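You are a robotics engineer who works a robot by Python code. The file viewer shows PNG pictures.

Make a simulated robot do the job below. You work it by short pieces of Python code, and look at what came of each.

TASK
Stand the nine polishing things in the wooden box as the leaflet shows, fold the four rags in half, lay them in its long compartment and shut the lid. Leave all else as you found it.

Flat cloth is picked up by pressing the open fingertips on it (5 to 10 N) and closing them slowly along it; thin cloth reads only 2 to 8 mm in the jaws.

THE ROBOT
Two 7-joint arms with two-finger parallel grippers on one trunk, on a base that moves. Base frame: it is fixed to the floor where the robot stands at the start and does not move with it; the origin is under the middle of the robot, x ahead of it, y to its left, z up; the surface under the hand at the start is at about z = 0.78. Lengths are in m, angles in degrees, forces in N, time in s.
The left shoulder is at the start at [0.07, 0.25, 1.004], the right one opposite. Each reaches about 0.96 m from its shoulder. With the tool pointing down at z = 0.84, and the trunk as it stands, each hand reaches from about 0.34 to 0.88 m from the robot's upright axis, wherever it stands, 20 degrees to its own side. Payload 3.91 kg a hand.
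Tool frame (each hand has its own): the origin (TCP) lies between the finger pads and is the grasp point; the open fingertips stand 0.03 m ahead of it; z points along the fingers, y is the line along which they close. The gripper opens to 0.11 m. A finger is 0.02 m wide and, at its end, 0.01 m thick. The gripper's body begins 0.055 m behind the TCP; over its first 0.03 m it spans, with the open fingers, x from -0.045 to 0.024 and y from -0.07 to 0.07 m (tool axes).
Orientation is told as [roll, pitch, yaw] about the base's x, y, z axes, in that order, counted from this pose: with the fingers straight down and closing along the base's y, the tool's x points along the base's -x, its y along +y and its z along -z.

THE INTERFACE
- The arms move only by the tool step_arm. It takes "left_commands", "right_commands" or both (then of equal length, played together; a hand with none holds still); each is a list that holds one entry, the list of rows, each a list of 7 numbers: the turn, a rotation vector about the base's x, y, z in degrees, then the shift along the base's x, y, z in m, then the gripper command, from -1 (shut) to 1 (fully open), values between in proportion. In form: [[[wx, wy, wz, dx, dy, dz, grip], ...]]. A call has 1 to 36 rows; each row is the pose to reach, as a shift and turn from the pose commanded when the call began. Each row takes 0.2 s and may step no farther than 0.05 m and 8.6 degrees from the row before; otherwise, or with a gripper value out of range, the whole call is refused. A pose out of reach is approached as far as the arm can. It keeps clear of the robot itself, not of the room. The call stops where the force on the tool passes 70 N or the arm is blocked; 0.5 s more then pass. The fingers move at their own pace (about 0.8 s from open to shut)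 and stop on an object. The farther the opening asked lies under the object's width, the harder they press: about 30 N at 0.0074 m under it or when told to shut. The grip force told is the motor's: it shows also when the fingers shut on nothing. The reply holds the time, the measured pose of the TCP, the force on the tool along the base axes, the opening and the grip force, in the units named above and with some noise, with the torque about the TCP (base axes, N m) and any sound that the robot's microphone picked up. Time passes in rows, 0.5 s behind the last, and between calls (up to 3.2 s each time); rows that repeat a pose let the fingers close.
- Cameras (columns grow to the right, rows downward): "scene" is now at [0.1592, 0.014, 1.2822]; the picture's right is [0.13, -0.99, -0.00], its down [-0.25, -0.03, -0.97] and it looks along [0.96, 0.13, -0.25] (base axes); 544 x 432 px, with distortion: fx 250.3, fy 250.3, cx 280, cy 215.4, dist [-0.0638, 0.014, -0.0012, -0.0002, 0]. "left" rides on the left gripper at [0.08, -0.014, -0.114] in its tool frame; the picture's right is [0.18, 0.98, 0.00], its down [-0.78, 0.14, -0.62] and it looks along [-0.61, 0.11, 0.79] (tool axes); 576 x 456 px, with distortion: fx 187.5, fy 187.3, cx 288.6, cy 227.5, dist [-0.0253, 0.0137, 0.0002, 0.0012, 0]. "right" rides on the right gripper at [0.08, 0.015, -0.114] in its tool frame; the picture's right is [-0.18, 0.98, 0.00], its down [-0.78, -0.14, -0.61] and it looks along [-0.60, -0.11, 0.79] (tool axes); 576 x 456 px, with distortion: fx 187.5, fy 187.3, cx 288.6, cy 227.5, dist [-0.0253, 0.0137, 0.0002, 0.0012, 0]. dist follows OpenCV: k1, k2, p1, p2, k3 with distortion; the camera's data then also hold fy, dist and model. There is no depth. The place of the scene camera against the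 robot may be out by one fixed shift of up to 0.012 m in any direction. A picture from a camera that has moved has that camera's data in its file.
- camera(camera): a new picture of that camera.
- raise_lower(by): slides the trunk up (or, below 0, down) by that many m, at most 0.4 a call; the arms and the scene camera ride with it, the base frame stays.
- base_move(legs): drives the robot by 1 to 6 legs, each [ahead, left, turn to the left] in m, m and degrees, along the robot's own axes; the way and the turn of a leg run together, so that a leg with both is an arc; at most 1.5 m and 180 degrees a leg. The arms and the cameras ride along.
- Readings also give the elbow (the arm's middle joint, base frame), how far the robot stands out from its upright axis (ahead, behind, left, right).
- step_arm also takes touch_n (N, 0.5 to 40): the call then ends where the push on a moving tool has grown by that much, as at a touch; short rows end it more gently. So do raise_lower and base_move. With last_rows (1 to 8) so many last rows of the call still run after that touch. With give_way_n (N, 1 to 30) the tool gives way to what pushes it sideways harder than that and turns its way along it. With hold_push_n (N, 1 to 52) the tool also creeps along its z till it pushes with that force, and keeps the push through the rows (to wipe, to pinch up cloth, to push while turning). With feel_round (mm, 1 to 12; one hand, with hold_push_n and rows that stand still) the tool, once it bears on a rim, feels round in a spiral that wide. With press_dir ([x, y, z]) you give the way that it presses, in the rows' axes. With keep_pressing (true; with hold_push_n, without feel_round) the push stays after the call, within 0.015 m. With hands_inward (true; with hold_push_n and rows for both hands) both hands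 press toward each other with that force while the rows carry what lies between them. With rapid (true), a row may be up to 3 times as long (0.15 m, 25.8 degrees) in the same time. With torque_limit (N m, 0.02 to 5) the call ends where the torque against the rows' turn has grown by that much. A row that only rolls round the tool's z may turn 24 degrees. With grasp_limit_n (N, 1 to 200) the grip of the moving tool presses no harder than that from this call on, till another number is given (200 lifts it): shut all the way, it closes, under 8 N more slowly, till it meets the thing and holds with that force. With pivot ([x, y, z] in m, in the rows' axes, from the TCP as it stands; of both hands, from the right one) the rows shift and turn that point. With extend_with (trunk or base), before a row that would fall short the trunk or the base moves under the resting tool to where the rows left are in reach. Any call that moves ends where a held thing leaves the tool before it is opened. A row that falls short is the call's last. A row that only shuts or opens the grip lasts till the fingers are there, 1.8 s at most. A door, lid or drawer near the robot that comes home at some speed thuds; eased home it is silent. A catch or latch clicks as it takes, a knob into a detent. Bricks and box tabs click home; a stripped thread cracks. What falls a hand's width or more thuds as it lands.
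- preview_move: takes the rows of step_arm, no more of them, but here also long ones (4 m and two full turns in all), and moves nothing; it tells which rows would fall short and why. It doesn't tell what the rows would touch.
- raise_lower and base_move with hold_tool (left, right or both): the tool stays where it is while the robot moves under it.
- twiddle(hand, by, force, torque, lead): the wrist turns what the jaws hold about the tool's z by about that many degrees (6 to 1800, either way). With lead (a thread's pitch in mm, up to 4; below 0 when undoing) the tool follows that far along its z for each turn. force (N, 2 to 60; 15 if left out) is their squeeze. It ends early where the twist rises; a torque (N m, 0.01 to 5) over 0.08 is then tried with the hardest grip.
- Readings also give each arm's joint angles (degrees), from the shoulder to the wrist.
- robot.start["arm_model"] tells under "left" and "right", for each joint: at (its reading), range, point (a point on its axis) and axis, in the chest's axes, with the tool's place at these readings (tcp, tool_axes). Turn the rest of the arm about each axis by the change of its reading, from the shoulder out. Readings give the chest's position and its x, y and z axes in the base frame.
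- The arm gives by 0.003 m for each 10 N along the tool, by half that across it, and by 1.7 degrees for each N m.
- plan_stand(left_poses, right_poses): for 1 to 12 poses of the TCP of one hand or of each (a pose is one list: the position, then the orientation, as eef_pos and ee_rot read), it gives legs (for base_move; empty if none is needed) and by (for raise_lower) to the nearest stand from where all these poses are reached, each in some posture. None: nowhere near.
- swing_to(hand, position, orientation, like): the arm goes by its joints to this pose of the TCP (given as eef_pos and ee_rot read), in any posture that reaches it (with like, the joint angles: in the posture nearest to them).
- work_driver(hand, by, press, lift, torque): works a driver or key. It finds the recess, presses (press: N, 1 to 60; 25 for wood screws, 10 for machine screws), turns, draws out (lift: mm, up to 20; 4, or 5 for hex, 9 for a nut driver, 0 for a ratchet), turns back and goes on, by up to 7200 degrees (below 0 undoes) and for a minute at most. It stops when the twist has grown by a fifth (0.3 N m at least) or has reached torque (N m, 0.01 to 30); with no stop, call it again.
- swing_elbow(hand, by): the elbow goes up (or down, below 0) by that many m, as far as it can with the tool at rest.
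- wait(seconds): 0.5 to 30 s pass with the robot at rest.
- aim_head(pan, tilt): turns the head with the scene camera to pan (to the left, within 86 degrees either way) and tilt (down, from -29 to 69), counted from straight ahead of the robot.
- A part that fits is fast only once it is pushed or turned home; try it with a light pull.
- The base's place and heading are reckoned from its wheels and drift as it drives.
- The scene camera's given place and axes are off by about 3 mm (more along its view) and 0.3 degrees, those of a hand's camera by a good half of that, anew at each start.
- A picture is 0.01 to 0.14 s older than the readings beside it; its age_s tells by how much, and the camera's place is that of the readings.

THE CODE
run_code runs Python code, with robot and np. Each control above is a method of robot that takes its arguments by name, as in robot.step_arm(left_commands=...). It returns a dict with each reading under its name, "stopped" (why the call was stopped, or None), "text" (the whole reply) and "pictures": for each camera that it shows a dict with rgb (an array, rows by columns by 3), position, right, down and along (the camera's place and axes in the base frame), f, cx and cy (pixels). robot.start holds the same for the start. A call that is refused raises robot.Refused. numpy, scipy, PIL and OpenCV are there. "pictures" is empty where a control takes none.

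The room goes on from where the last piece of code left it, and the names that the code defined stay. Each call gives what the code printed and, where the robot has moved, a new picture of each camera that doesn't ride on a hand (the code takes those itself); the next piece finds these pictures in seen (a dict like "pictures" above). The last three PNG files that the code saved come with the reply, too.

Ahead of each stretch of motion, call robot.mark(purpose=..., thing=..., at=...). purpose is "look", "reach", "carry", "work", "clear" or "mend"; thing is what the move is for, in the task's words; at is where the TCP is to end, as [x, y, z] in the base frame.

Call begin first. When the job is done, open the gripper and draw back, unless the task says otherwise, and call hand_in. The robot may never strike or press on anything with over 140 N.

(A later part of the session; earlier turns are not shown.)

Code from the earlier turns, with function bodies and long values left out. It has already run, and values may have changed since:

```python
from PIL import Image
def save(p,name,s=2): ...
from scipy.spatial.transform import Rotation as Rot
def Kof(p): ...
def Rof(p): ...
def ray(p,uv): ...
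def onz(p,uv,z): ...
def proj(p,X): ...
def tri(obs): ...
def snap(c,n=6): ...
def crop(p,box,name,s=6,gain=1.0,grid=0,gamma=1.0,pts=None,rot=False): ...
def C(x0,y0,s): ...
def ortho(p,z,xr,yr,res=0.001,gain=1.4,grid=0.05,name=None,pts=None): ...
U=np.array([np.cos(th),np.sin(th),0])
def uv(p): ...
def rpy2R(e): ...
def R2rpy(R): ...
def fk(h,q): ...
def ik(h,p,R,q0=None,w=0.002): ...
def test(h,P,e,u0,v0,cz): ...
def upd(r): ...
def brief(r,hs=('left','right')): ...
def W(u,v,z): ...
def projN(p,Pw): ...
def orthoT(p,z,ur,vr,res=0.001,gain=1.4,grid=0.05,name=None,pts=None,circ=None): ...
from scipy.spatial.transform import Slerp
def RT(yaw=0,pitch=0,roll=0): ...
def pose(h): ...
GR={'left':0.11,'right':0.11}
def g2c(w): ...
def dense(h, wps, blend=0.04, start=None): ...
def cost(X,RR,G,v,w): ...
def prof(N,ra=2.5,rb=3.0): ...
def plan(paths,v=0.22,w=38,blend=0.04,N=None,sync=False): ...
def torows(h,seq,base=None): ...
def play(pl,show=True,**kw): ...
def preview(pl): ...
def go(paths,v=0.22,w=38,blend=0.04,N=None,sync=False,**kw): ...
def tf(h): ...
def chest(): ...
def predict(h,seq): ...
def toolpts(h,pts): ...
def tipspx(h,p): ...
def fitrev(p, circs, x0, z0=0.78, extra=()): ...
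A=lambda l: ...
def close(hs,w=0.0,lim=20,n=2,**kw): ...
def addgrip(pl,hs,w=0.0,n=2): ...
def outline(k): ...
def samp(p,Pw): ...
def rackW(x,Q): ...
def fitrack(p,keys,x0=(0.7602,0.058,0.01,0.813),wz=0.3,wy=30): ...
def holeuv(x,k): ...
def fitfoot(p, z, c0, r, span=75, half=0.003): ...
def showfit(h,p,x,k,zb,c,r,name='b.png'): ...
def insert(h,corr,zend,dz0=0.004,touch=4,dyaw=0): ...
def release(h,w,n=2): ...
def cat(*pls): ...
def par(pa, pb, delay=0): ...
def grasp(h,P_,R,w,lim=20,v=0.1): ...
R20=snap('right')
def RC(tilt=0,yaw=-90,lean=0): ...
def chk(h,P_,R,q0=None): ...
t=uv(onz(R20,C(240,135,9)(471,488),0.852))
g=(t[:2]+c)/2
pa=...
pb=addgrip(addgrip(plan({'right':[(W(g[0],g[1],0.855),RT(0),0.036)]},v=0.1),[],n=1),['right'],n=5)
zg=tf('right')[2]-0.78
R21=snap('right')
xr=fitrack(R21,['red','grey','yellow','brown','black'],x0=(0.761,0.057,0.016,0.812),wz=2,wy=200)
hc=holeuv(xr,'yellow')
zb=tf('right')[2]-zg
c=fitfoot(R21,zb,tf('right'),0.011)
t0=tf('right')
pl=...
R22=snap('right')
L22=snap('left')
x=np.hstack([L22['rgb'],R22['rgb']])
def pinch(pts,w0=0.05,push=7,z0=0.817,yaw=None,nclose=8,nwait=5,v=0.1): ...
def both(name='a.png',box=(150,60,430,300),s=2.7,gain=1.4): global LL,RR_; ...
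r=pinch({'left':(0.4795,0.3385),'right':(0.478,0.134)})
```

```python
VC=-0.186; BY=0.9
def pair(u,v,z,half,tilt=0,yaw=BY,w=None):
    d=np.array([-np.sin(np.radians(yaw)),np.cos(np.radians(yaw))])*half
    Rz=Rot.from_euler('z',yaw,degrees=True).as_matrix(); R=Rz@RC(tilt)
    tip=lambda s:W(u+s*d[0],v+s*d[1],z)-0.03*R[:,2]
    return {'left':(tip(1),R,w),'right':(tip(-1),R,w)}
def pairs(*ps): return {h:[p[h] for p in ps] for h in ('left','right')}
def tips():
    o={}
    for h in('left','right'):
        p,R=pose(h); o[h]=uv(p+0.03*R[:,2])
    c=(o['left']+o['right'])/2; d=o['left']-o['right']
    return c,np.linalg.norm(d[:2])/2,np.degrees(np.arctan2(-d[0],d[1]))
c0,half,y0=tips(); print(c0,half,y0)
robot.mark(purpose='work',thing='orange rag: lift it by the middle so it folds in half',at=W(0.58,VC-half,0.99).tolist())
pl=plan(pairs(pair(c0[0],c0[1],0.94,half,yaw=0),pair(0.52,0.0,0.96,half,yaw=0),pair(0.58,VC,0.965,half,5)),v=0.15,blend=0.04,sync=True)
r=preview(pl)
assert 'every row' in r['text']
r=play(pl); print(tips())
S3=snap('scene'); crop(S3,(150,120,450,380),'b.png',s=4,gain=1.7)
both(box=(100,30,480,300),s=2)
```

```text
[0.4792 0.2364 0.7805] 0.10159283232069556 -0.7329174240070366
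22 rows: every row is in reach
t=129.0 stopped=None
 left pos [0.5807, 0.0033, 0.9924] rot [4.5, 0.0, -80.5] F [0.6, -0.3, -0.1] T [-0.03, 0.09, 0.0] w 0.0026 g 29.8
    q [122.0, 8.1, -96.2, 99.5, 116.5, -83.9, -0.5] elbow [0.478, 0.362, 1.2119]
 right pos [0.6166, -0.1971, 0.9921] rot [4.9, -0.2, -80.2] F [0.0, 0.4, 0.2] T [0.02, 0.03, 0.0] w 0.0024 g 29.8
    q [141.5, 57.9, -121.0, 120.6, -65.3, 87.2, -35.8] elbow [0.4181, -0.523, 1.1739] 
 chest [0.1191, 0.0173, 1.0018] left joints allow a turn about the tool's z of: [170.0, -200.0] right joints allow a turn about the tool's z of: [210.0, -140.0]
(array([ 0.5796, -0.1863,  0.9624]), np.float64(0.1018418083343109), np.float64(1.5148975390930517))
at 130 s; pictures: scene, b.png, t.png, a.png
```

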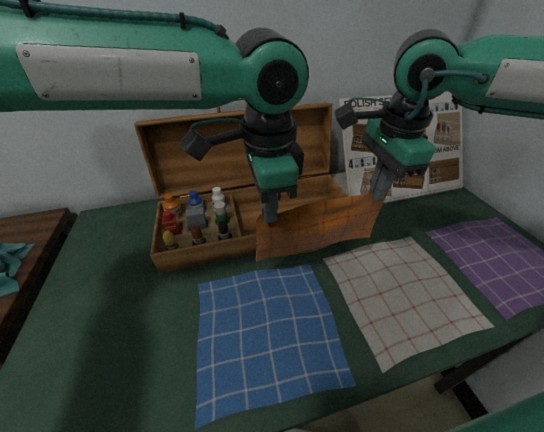

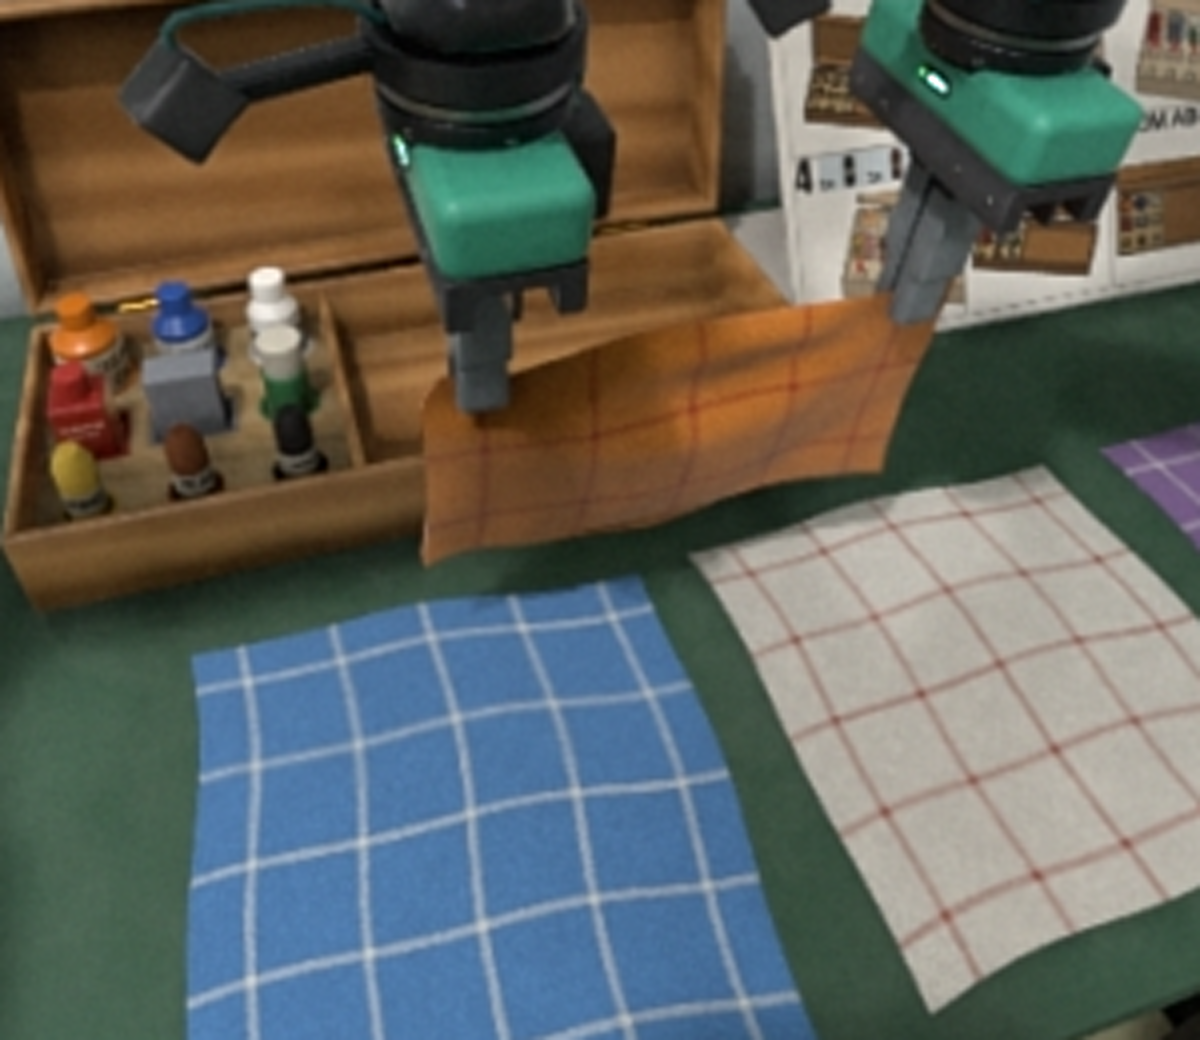

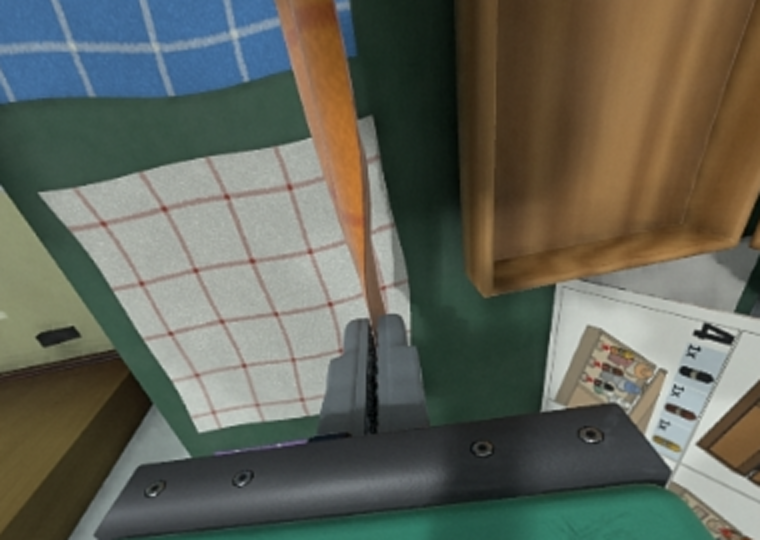

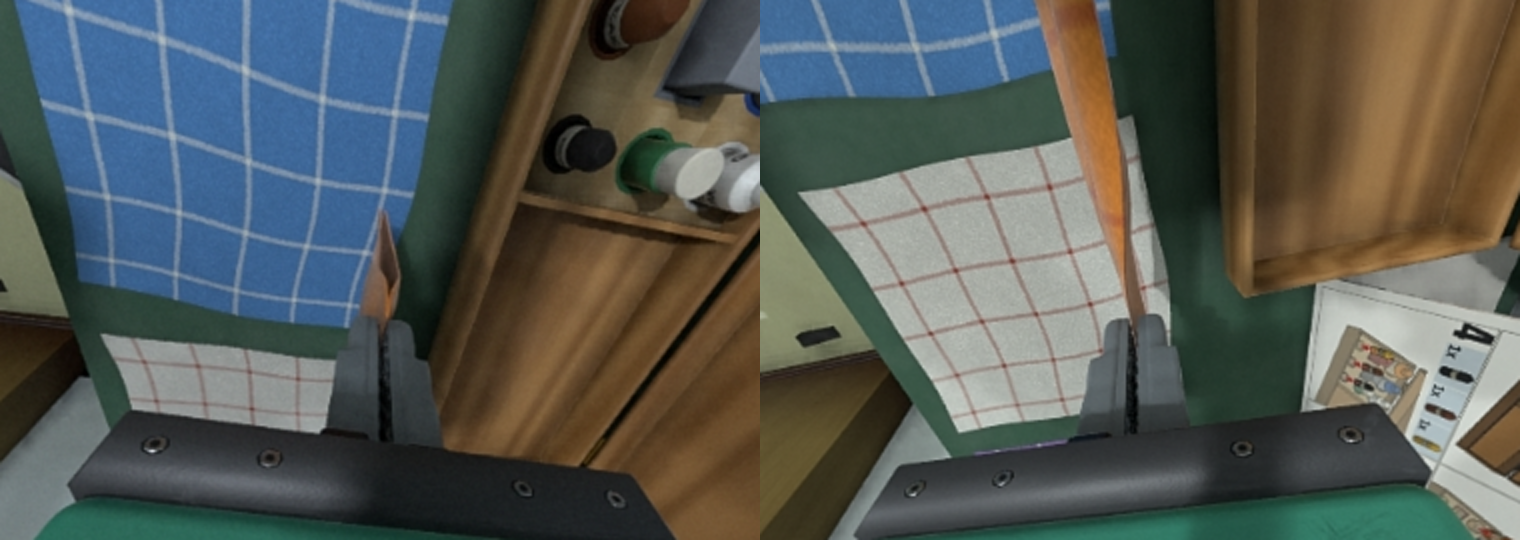

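```python
def onu(p,px,u):
    d=ray(p,px)[0];o=np.array(p['position']); t=(u-o@U)/(d@U); return uv(o+t*d)
b=C(150,120,4)
for q in [(424,567),(882,470),(660,522),(484,412),(908,322),(690,322),(430,385)]: print(q,onu(S3,b(*q),0.578))
x=np.vstack([orthoT(p,0.835,(0.64,0.90),(-0.38,0.02),res=0.0004,grid=0.02,gain=1.5) for p in (LL,RR_)]);Image.fromarray(x).save('b.png')
def both(name='a.png',box=(150,60,430,300),s=2.7,gain=1.4):
    global LL,RR_
    LL=snap('left',3);RR_=snap('right',3)
    Image.fromarray(np.hstack([crop(p,box,name,s=s,gain=gain) for p in (LL,RR_)])).save(name)
```

```text
(424, 567) [ 0.578  -0.0623  0.8525]
(882, 470) [ 0.578  -0.3138  0.8525]
(660, 522) [ 0.578  -0.1854  0.8491]
(484, 412) [ 0.578  -0.0948  0.9463]
(908, 322) [ 0.578  -0.3009  0.9547]
(690, 322) [ 0.578  -0.1871  0.9767]
(430, 385) [ 0.578  -0.0723  0.9666]
at 130 s; pictures: b.png
```

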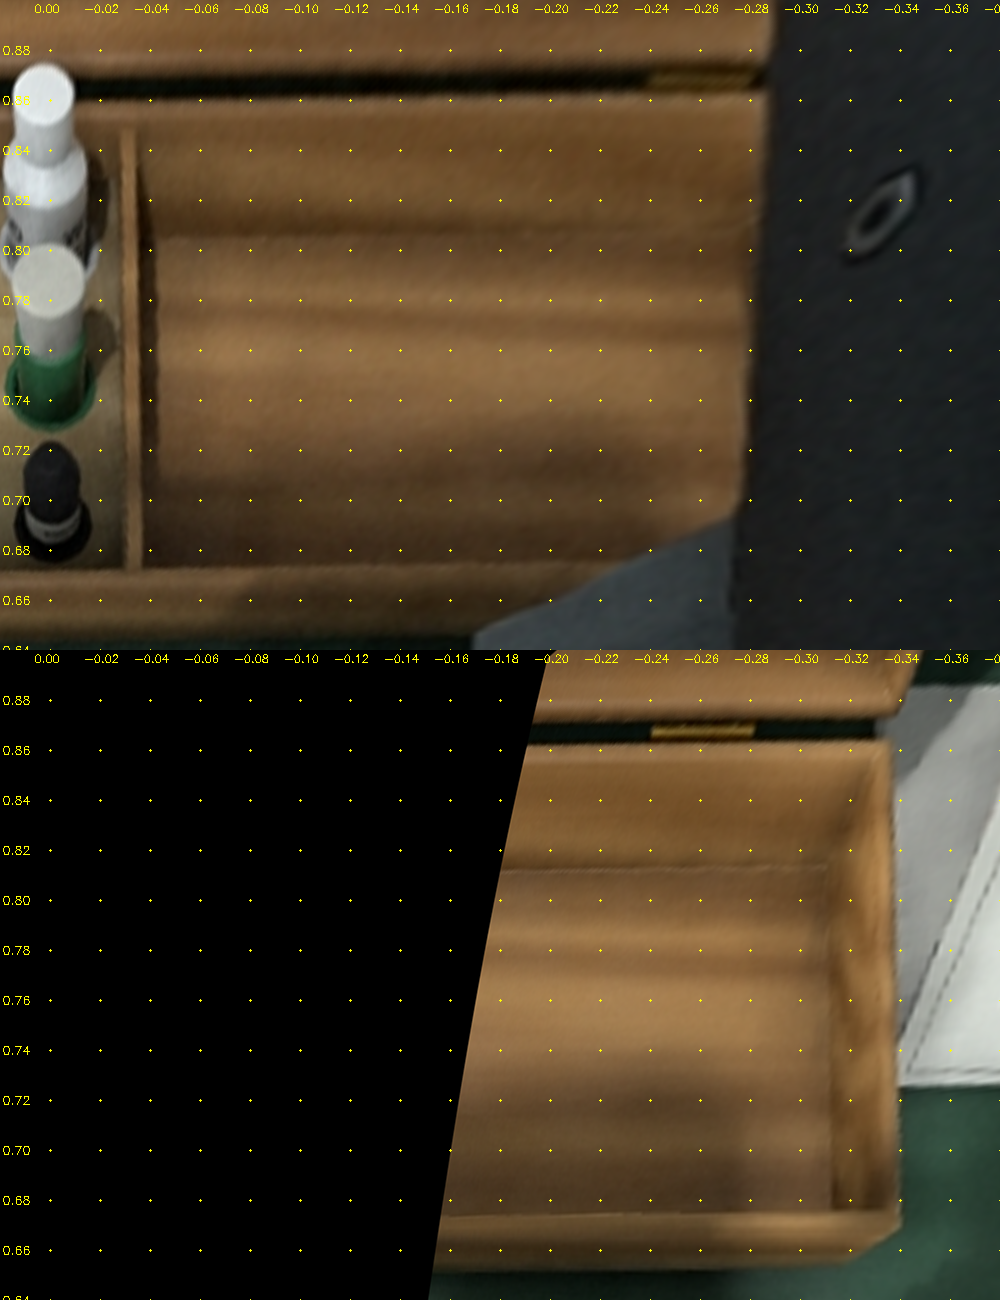

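```python
VC=-0.183
def laypath(half,zf,L=0.111,ub=0.832,drag=0.007,zend=0.009):
    ue=ub-L-drag
    return [pair(0.78,VC,max(0.965,zf+L+0.045),half,22),pair(ub+0.010,VC,zf+L+0.025,half,25),pair(ub,VC,zf+L-0.001,half,25),
      pair(ub-0.027,VC,zf+0.093*L/0.111,half,24),pair(ub-0.057,VC,zf+0.069*L/0.111,half,21),pair(ub-0.087,VC,zf+0.041*L/0.111,half,16),pair(ue+0.008,VC,zf+zend+0.009,half,11),pair(ue,VC,zf+zend,half,10)]
def joinplans(first,second,v1,v2,b1=0.03,b2=0.015):
    # one flowing path whose speed falls from v1 to v2
    paths=pairs(*(first+second)); n1=len(first)
    bl=[b1]*(n1-1)+[b2]*(len(second))
    D={h:dense(h,paths[h],bl) for h in paths}
    T=np.linspace(0,len(first)+len(second),len(D['left'][0]))[1:]
    vv=np.interp(T,[n1-1,n1],[v1,v2])
    dc=np.max([np.maximum(np.linalg.norm(np.diff(D[h][0],axis=0),axis=1)/(vv*0.2),np.degrees((D[h][1][1:]*D[h][1][:-1].inv()).magnitude())/7) for h in D],axis=0)+1e-9
    c=np.r_[0,np.cumsum(dc)]; N=1
    while prof(N)[1]<c[-1]: N+=1
    s,_=prof(N); ii=np.arange(len(c)); idx=np.interp(s*c[-1],c,ii); out={}
    for h in D:
        X,RR,G=D[h]; Xs=np.array([np.interp(idx,ii,X[:,k]) for k in range(3)]).T; Rs=Slerp(ii,RR)(idx); Gs=np.interp(idx,ii,G)
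        out[h]=[(Xs[k],Rs[k].as_matrix(),Gs[k]) for k in range(N)]
    return out
lp=laypath(half,0.787)
pl=joinplans(lp[:2],lp[2:],0.13,0.07)
r=preview(pl)
assert 'every row' in r['text']
robot.mark(purpose='carry',thing='folded orange rag into the long compartment',at=lp[-1]['right'][0].tolist())
r=play(pl); print(tips())
S4=snap('scene'); crop(S4,(180,120,400,290),'b.png',s=5,gain=1.7)
both(box=(120,0,500,270),s=2)
```

```text
27 rows: every row is in reach
t=135.5 stopped=None
 left pos [0.7112, 0.0272, 0.8256] rot [10.3, 0.0, -80.2] F [0.9, -0.5, 0.3] T [-0.01, 0.08, 0.01] w 0.0024 g 30.0
    q [106.7, 5.0, -109.0, 87.7, 97.2, -72.1, -8.2] elbow [0.5268, 0.3481, 1.1121]
 right pos [0.7448, -0.1741, 0.8255] rot [10.3, 0.2, -80.5] F [0.0, 0.6, 0.3] T [0.02, -0.03, 0.0] w 0.0024 g 29.8
    q [117.0, 50.1, -123.6, 107.7, -85.6, 66.9, -37.4] elbow [0.508, -0.4751, 1.1159] 
 chest [0.1199, 0.0174, 1.0026] left joints allow a turn about the tool's z of: [160.0, -200.0] right joints allow a turn about the tool's z of: [210.0, -130.0]
(array([ 0.7139, -0.1826,  0.796 ]), np.float64(0.10200498142153776), np.float64(0.7761803527316148))
at 135 s; pictures: scene, b.png, a.png
```

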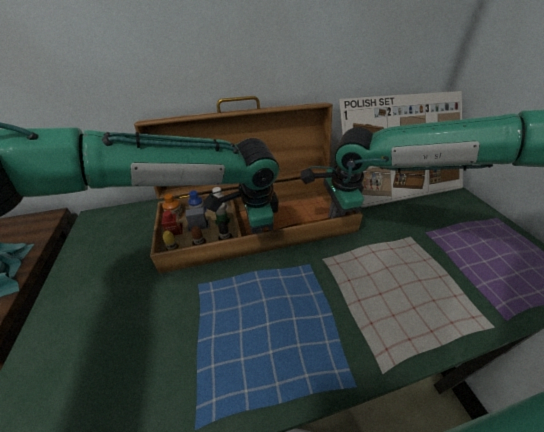

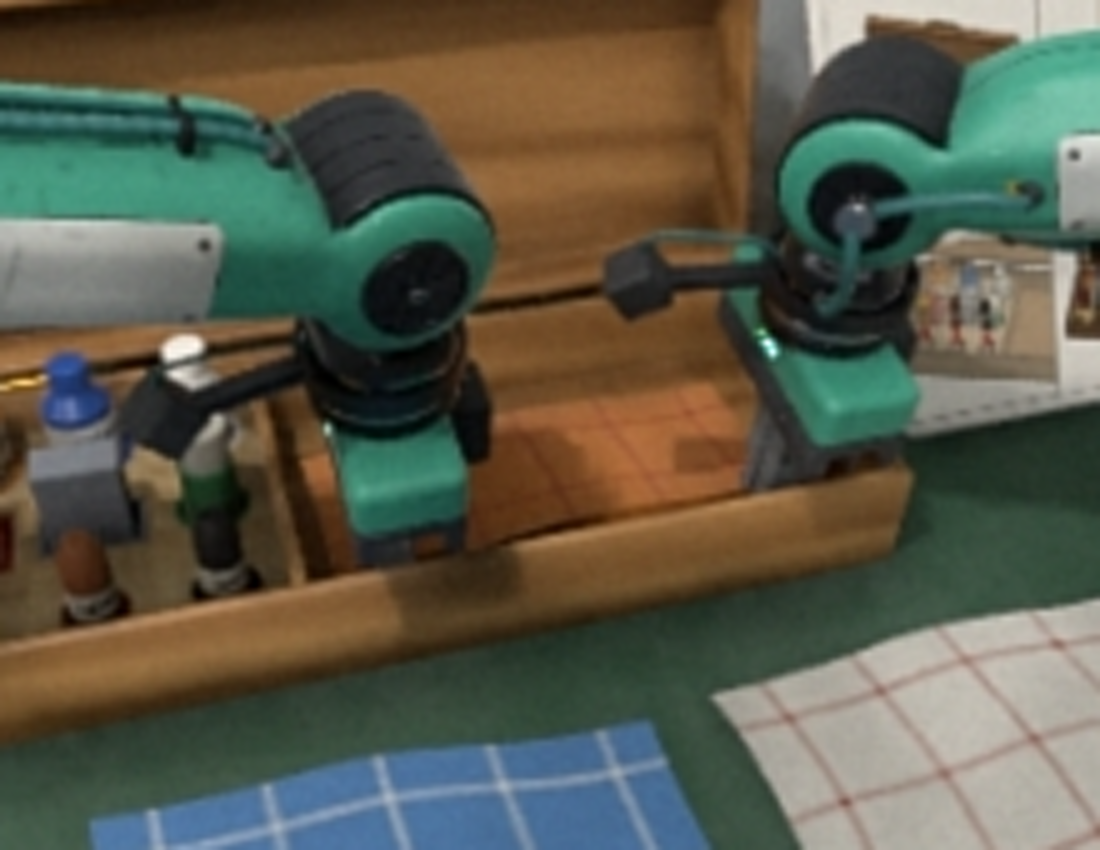

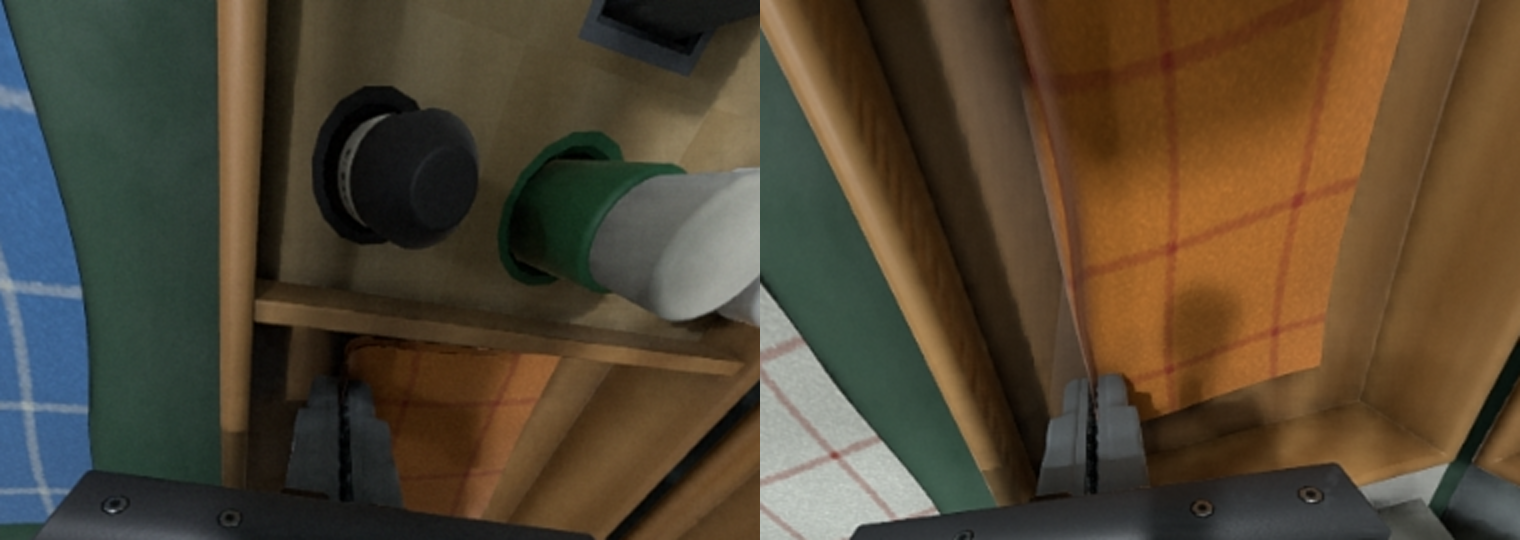

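```python
def release2(w=0.016):
    r=upd(robot.step_arm(left_commands=[[[0,0,0,0,0,0,g2c(w)]]],right_commands=[[[0,0,0,0,0,0,g2c(w)]]])); GR['left']=GR['right']=w; return r
def leave(nxt,yaw,zh=0.86,blend=(0.008,0.03,0.03)):
    c,hf,_=tips()
    ps=[pair(c[0]-0.007,c[1],c[2]+0.014,hf,9,w=0.016),pair(c[0]-0.004,c[1],0.885,hf,6,w=0.022)]
    paths=pairs(*ps)
    for h in paths:
        paths[h]+=[(W(nxt[h][0]+0.03,nxt[h][1],0.915),RC(0,-90+yaw),0.05),(W(nxt[h][0],nxt[h][1],zh),)]
    pl=plan(paths,v=0.18,blend=list(blend),sync=True)
    r=preview(pl); assert 'every row' in r['text']
    return play(pl)
def ragview(vc,name='b.png'):
    global LL,RR_
    LL=snap('left',4);RR_=snap('right',4)
    x=np.hstack([orthoT(p,0.782,(0.32,0.66),(vc-0.17,vc+0.17),res=0.0005,grid=0.02,gain=1.4,pts=[tf('left'),tf('right')]) for p in (LL,RR_)]);Image.fromarray(x).save(name)
robot.mark(purpose='clear',thing='orange rag',at=W(0.71,-0.285,0.91).tolist())
release2()
robot.mark(purpose='reach',thing='blue rag',at=W(0.474,-0.157,0.86).tolist())
r=leave({'left':(0.487,0.048),'right':(0.474,-0.157)},-3)
ragview(-0.055)
S5=snap('scene'); x=crop(S5,(180,120,400,290),'a.png',s=5,gain=1.7)
```

```text
13 rows: every row is in reach
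t=139.0 stopped=None
 left pos [0.4743, 0.1204, 0.8603] rot [-0.2, 0.0, -84.3] F [0.8, -0.2, 0.2] T [0.04, 0.1, 0.01] w 0.0506 g 0.1
    q [115.3, 25.2, -105.0, 130.1, 105.7, -72.9, 6.8] elbow [0.4591, 0.4759, 1.1549]
 right pos [0.4911, -0.083, 0.8601] rot [-0.1, 0.0, -84.1] F [0.1, -0.1, 0.2] T [0.0, 0.01, 0.0] w 0.0502 g 0.2
    q [127.6, 41.0, -119.1, 139.9, -73.2, 68.1, 0.9] elbow [0.5101, -0.428, 1.1849] 
 chest [0.1192, 0.0183, 1.0014] left joints allow a turn about the tool's z of: [180.0, -210.0] right joints allow a turn about the tool's z of: [180.0, -170.0]
at 139 s; pictures: scene, b.png, a.png
```

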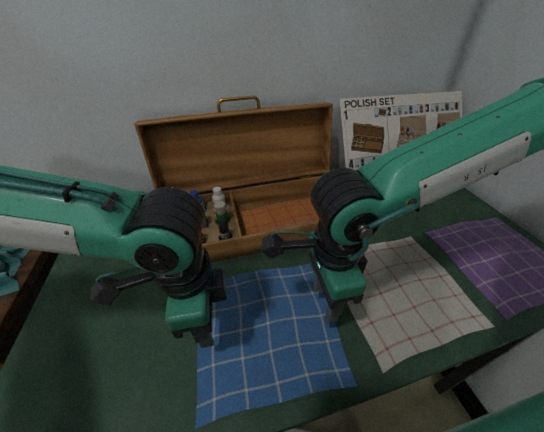

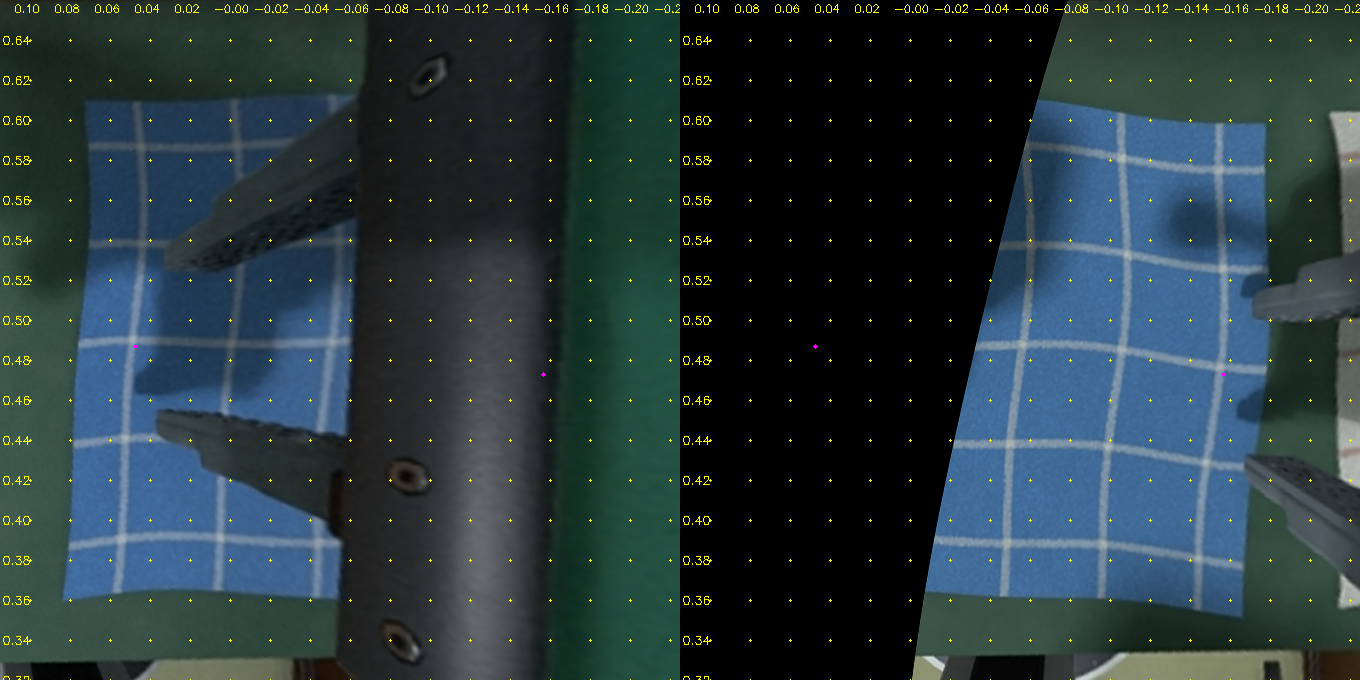

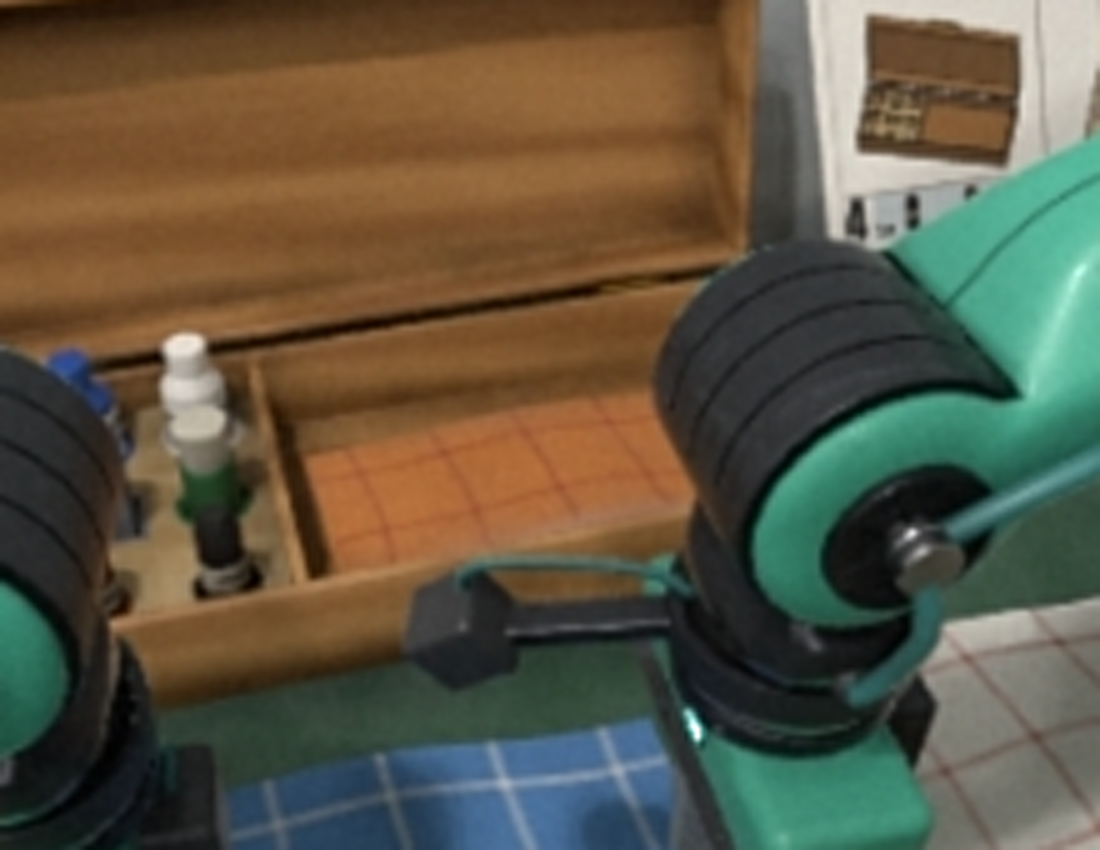

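```python
robot.mark(purpose='work',thing='blue rag: pinch its middle line to fold it',at=W(0.4765,-0.1545,0.811).tolist())
r=pinch({'left':(0.4885,0.049),'right':(0.4765,-0.1545)},yaw=-3.4,z0=0.816,nwait=4)
both()
```

```text
t=144.7 stopped=None
 left pos [0.4754, 0.1228, 0.8105] rot [0.0, 0.1, -84.8] F [1.0, 0.4, 6.1] T [0.05, 0.15, 0.01] w 0.0024 g 28.4
    q [110.3, 24.1, -109.2, 130.6, 97.6, -70.2, 8.8] elbow [0.4752, 0.472, 1.1253]
 right pos [0.4948, -0.0804, 0.8113] rot [0.2, -0.5, -84.8] F [0.1, -0.4, 7.7] T [-0.05, 0.0, -0.01] w 0.0024 g 30.5
    q [121.2, 38.7, -122.7, 139.8, -82.9, 65.0, 5.9] elbow [0.5351, -0.4119, 1.1598] 
 chest [0.1184, 0.0182, 1.0015] left joints allow a turn about the tool's z of: [180.0, -200.0] right joints allow a turn about the tool's z of: [170.0, -170.0]
[array([0.4885, 0.0495, 0.8105]), array([ 0.4769, -0.1543,  0.8113])]
at 145 s; pictures: scene, a.png
```

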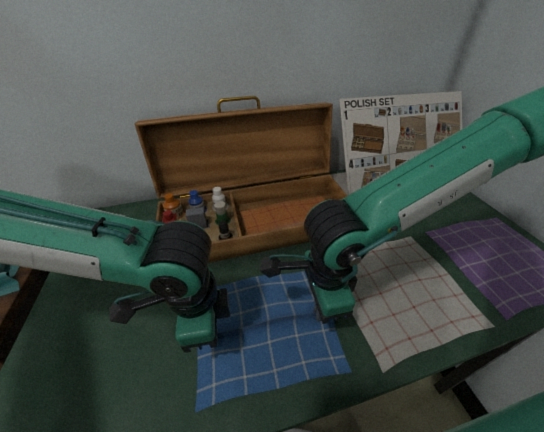

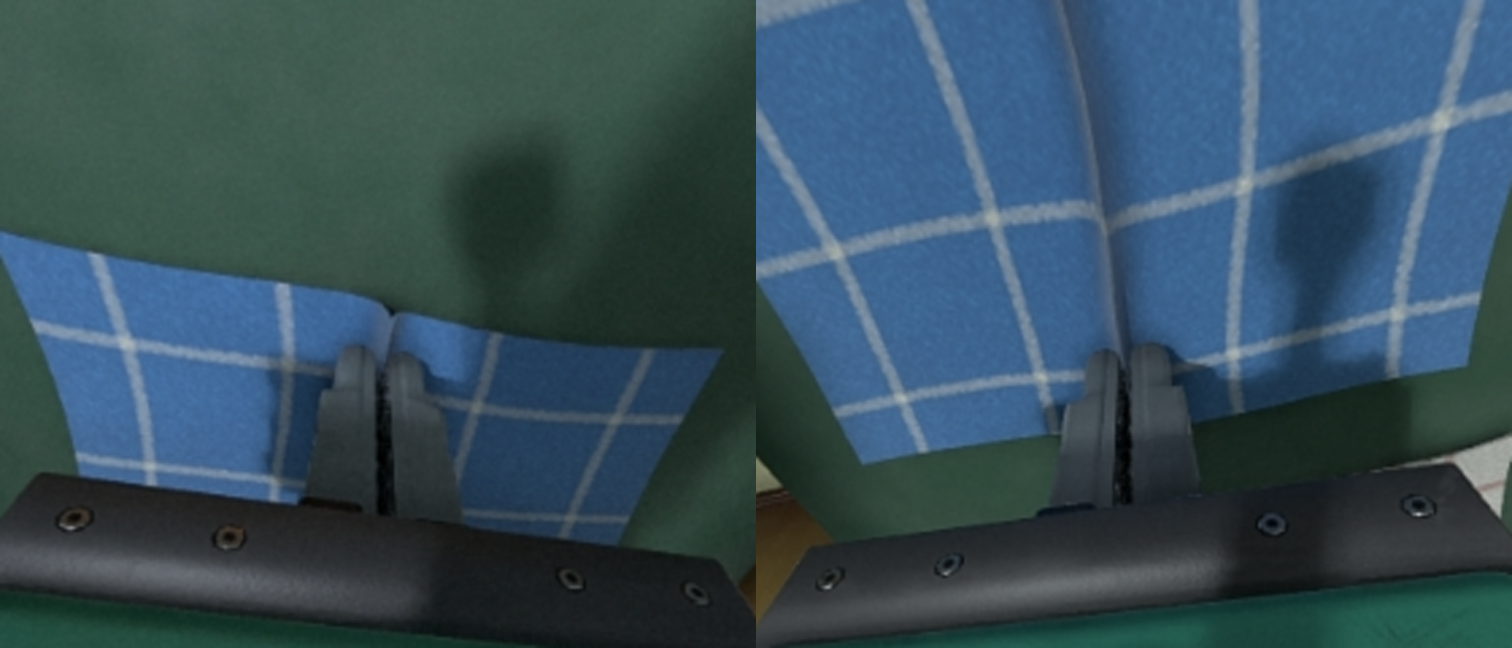

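```python
def liftcarry(name,mid):
    c0,half,y0=tips()
    robot.mark(purpose='work',thing=name+' rag: lift it by the middle so it folds in half',at=W(0.76,VC-half,0.99).tolist())
    pl=plan(pairs(pair(c0[0],c0[1],0.945,half,yaw=y0),pair(mid[0],mid[1],0.972,half,8),pair(0.76,VC,0.972,half,20)),v=0.15,blend=0.04,sync=True)
    r=preview(pl); assert 'every row' in r['text']
    r=play(pl); print(tips()); return half
half=liftcarry('blue',(0.60,VC+0.01))
S6=snap('scene'); crop(S6,(180,100,400,290),'b.png',s=5,gain=1.7)
both(box=(120,0,500,270),s=2)
x=np.vstack([orthoT(p,0.79,(0.66,0.87),(-0.38,0.02),res=0.0004,grid=0.02,gain=1.5) for p in (LL,RR_)]);Image.fromarray(x).save('c.png')
```

```text
19 rows: every row is in reach
t=149.0 stopped=None
 left pos [0.7521, 0.0326, 0.9972] rot [19.9, -0.4, -80.5] F [0.5, -0.4, -0.1] T [0.03, 0.09, 0.03] w 0.0024 g 28.4
    q [118.7, 5.0, -102.4, 79.7, 100.6, -80.1, -16.0] elbow [0.4947, 0.343, 1.191]
 right pos [0.787, -0.1687, 0.9972] rot [19.7, 0.2, -80.4] F [0.1, 0.3, 0.2] T [-0.04, 0.04, 0.0] w 0.0024 g 29.9
    q [126.6, 48.6, -113.5, 99.4, -80.4, 77.3, -43.6] elbow [0.4899, -0.4701, 1.162] 
 chest [0.1198, 0.0175, 1.002] left joints allow a turn about the tool's z of: [150.0, -210.0] right joints allow a turn about the tool's z of: [220.0, -120.0]
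(array([ 0.7606, -0.1836,  0.969 ]), np.float64(0.1019946194125971), np.float64(1.108563462799844))
at 151 s; pictures: scene, b.png, a.png, c.png
```

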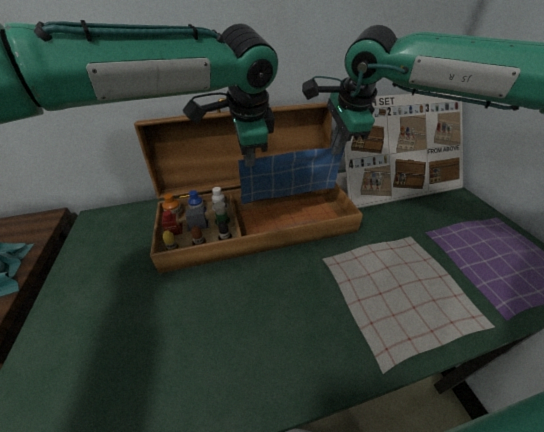

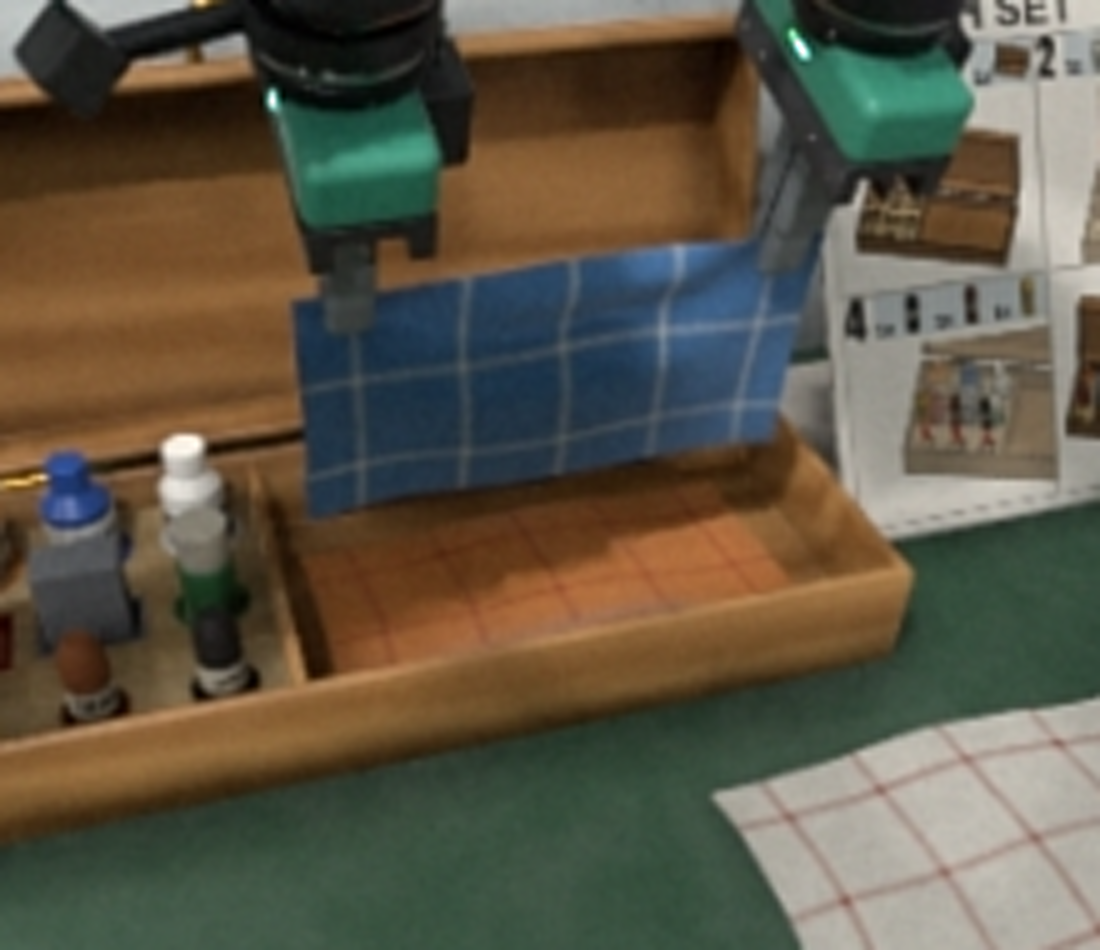

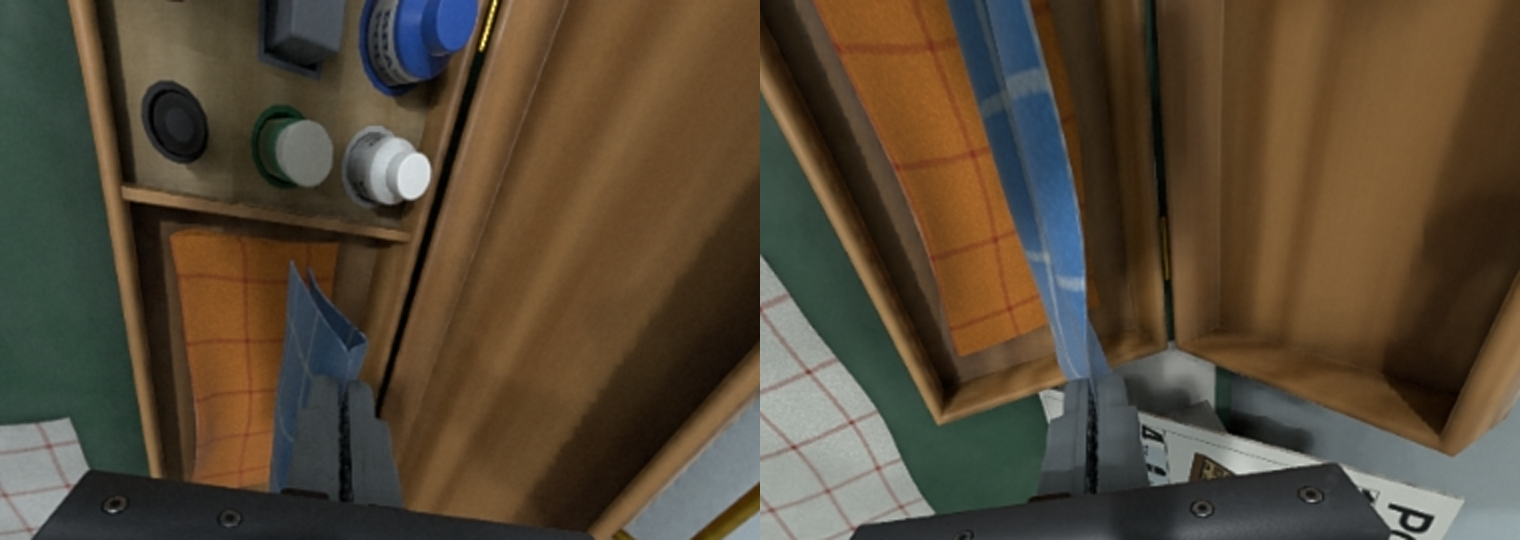

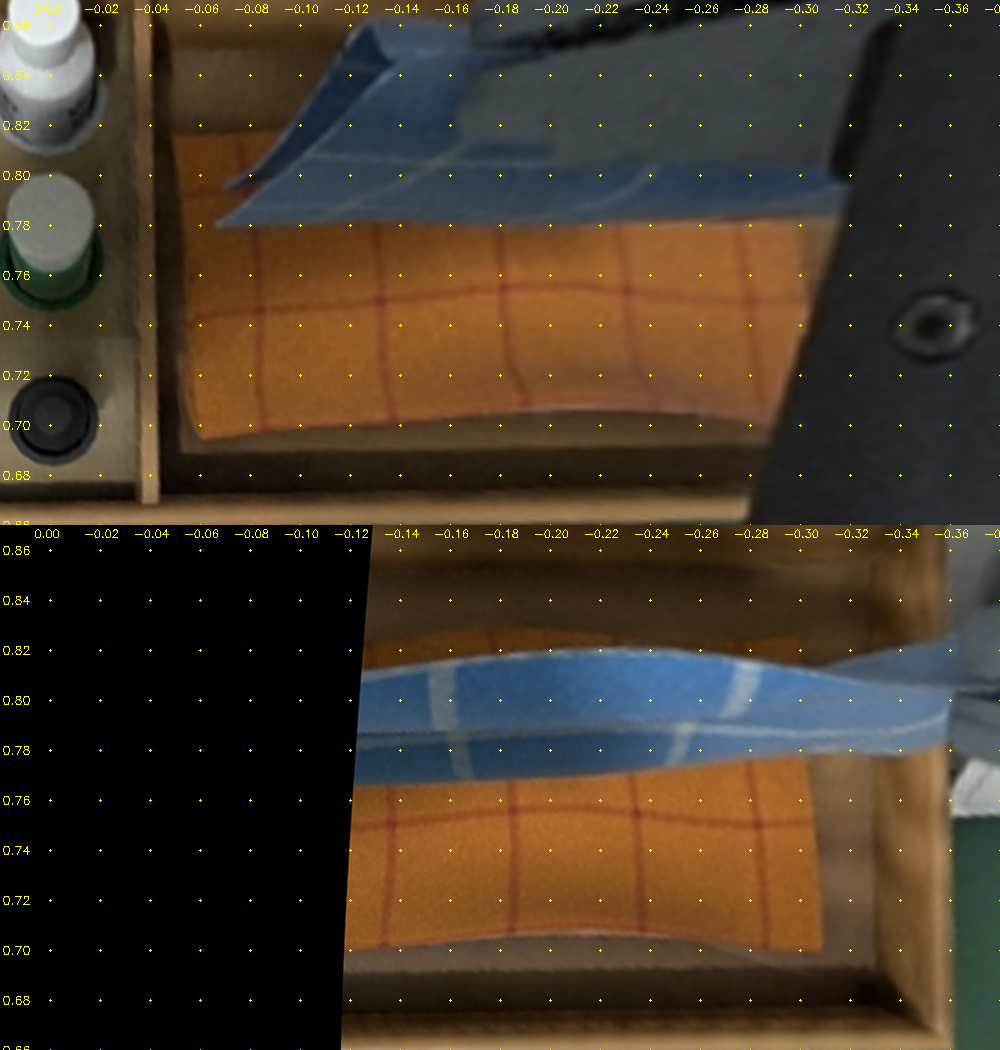

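```python
def lay(name,half,zf,ub=0.829,drag=0.004,zend=0.011):
    lp=laypath(half,zf,ub=ub,drag=drag,zend=zend)[1:]
    pl=joinplans(lp[:1],lp[1:],0.10,0.07)
    r=preview(pl); assert 'every row' in r['text']
    robot.mark(purpose='carry',thing='folded %s rag into the long compartment'%name,at=lp[-1]['right'][0].tolist())
    r=play(pl); print(tips())
    both(box=(120,0,500,270),s=2); return r
r=lay('blue',half,0.791)
```

```text
20 rows: every row is in reach
t=155.3 stopped=None
 left pos [0.7106, 0.0272, 0.8316] rot [10.3, 0.3, -80.6] F [1.0, -0.7, -0.1] T [0.05, 0.08, 0.02] w 0.0024 g 27.9
    q [107.8, 4.9, -109.2, 87.6, 98.3, -72.3, -8.9] elbow [0.5249, 0.3468, 1.1171]
 right pos [0.745, -0.1748, 0.831] rot [10.1, -0.1, -80.3] F [0.1, 0.5, 0.2] T [-0.02, -0.03, 0.0] w 0.0024 g 29.9
    q [116.1, 50.6, -121.3, 107.5, -85.7, 69.1, -37.9] elbow [0.5068, -0.478, 1.1102] 
 chest [0.1199, 0.0175, 1.001] left joints allow a turn about the tool's z of: [160.0, -200.0] right joints allow a turn about the tool's z of: [210.0, -130.0]
(array([ 0.7136, -0.1829,  0.8018]), np.float64(0.10254313637611044), np.float64(0.9356166525678803))
at 155 s; pictures: scene, a.png
```

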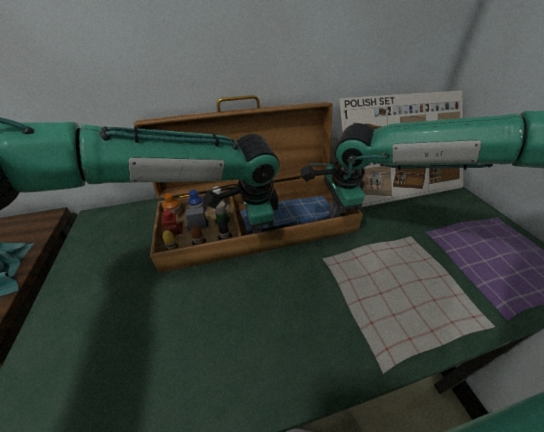

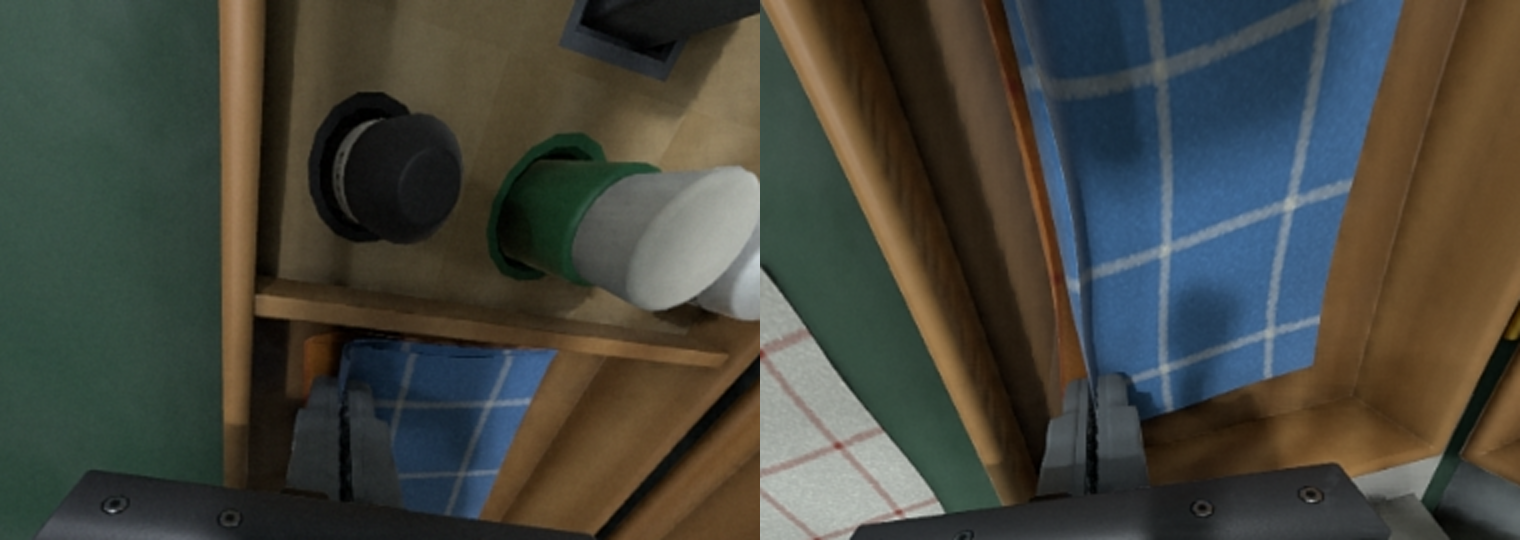

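```python
robot.mark(purpose='clear',thing='blue rag',at=W(0.71,-0.285,0.91).tolist())
release2()
robot.mark(purpose='reach',thing='white rag',at=W(0.487,-0.443,0.86).tolist())
r=leave({'left':(0.485,-0.24),'right':(0.487,-0.443)},0.5)
ragview(-0.345)
S7=snap('scene'); x=crop(S7,(180,120,400,290),'a.png',s=5,gain=1.7)
```

```text
13 rows: every row is in reach
t=159.0 stopped=None
 left pos [0.5156, -0.1641, 0.8601] rot [0.0, -0.2, -80.4] F [0.6, 0.0, 0.4] T [0.0, 0.09, 0.01] w 0.0506 g 0.0
    q [112.4, -16.2, -99.8, 90.4, 111.9, -74.4, 13.0] elbow [0.5149, 0.1981, 1.1431]
 right pos [0.5474, -0.3646, 0.8601] rot [0.2, 0.0, -80.9] F [0.1, 0.0, 0.2] T [0.0, 0.01, 0.0] w 0.0506 g 0.0
    q [130.7, 93.8, -119.9, 131.2, -85.1, 99.5, -52.3] elbow [0.2801, -0.6151, 0.988] 
 chest [0.1188, 0.0159, 1.0015] left joints allow a turn about the tool's z of: [180.0, -90.0] right joints allow a turn about the tool's z of: [220.0, -120.0]
at 159 s; pictures: scene, b.png, a.png
```

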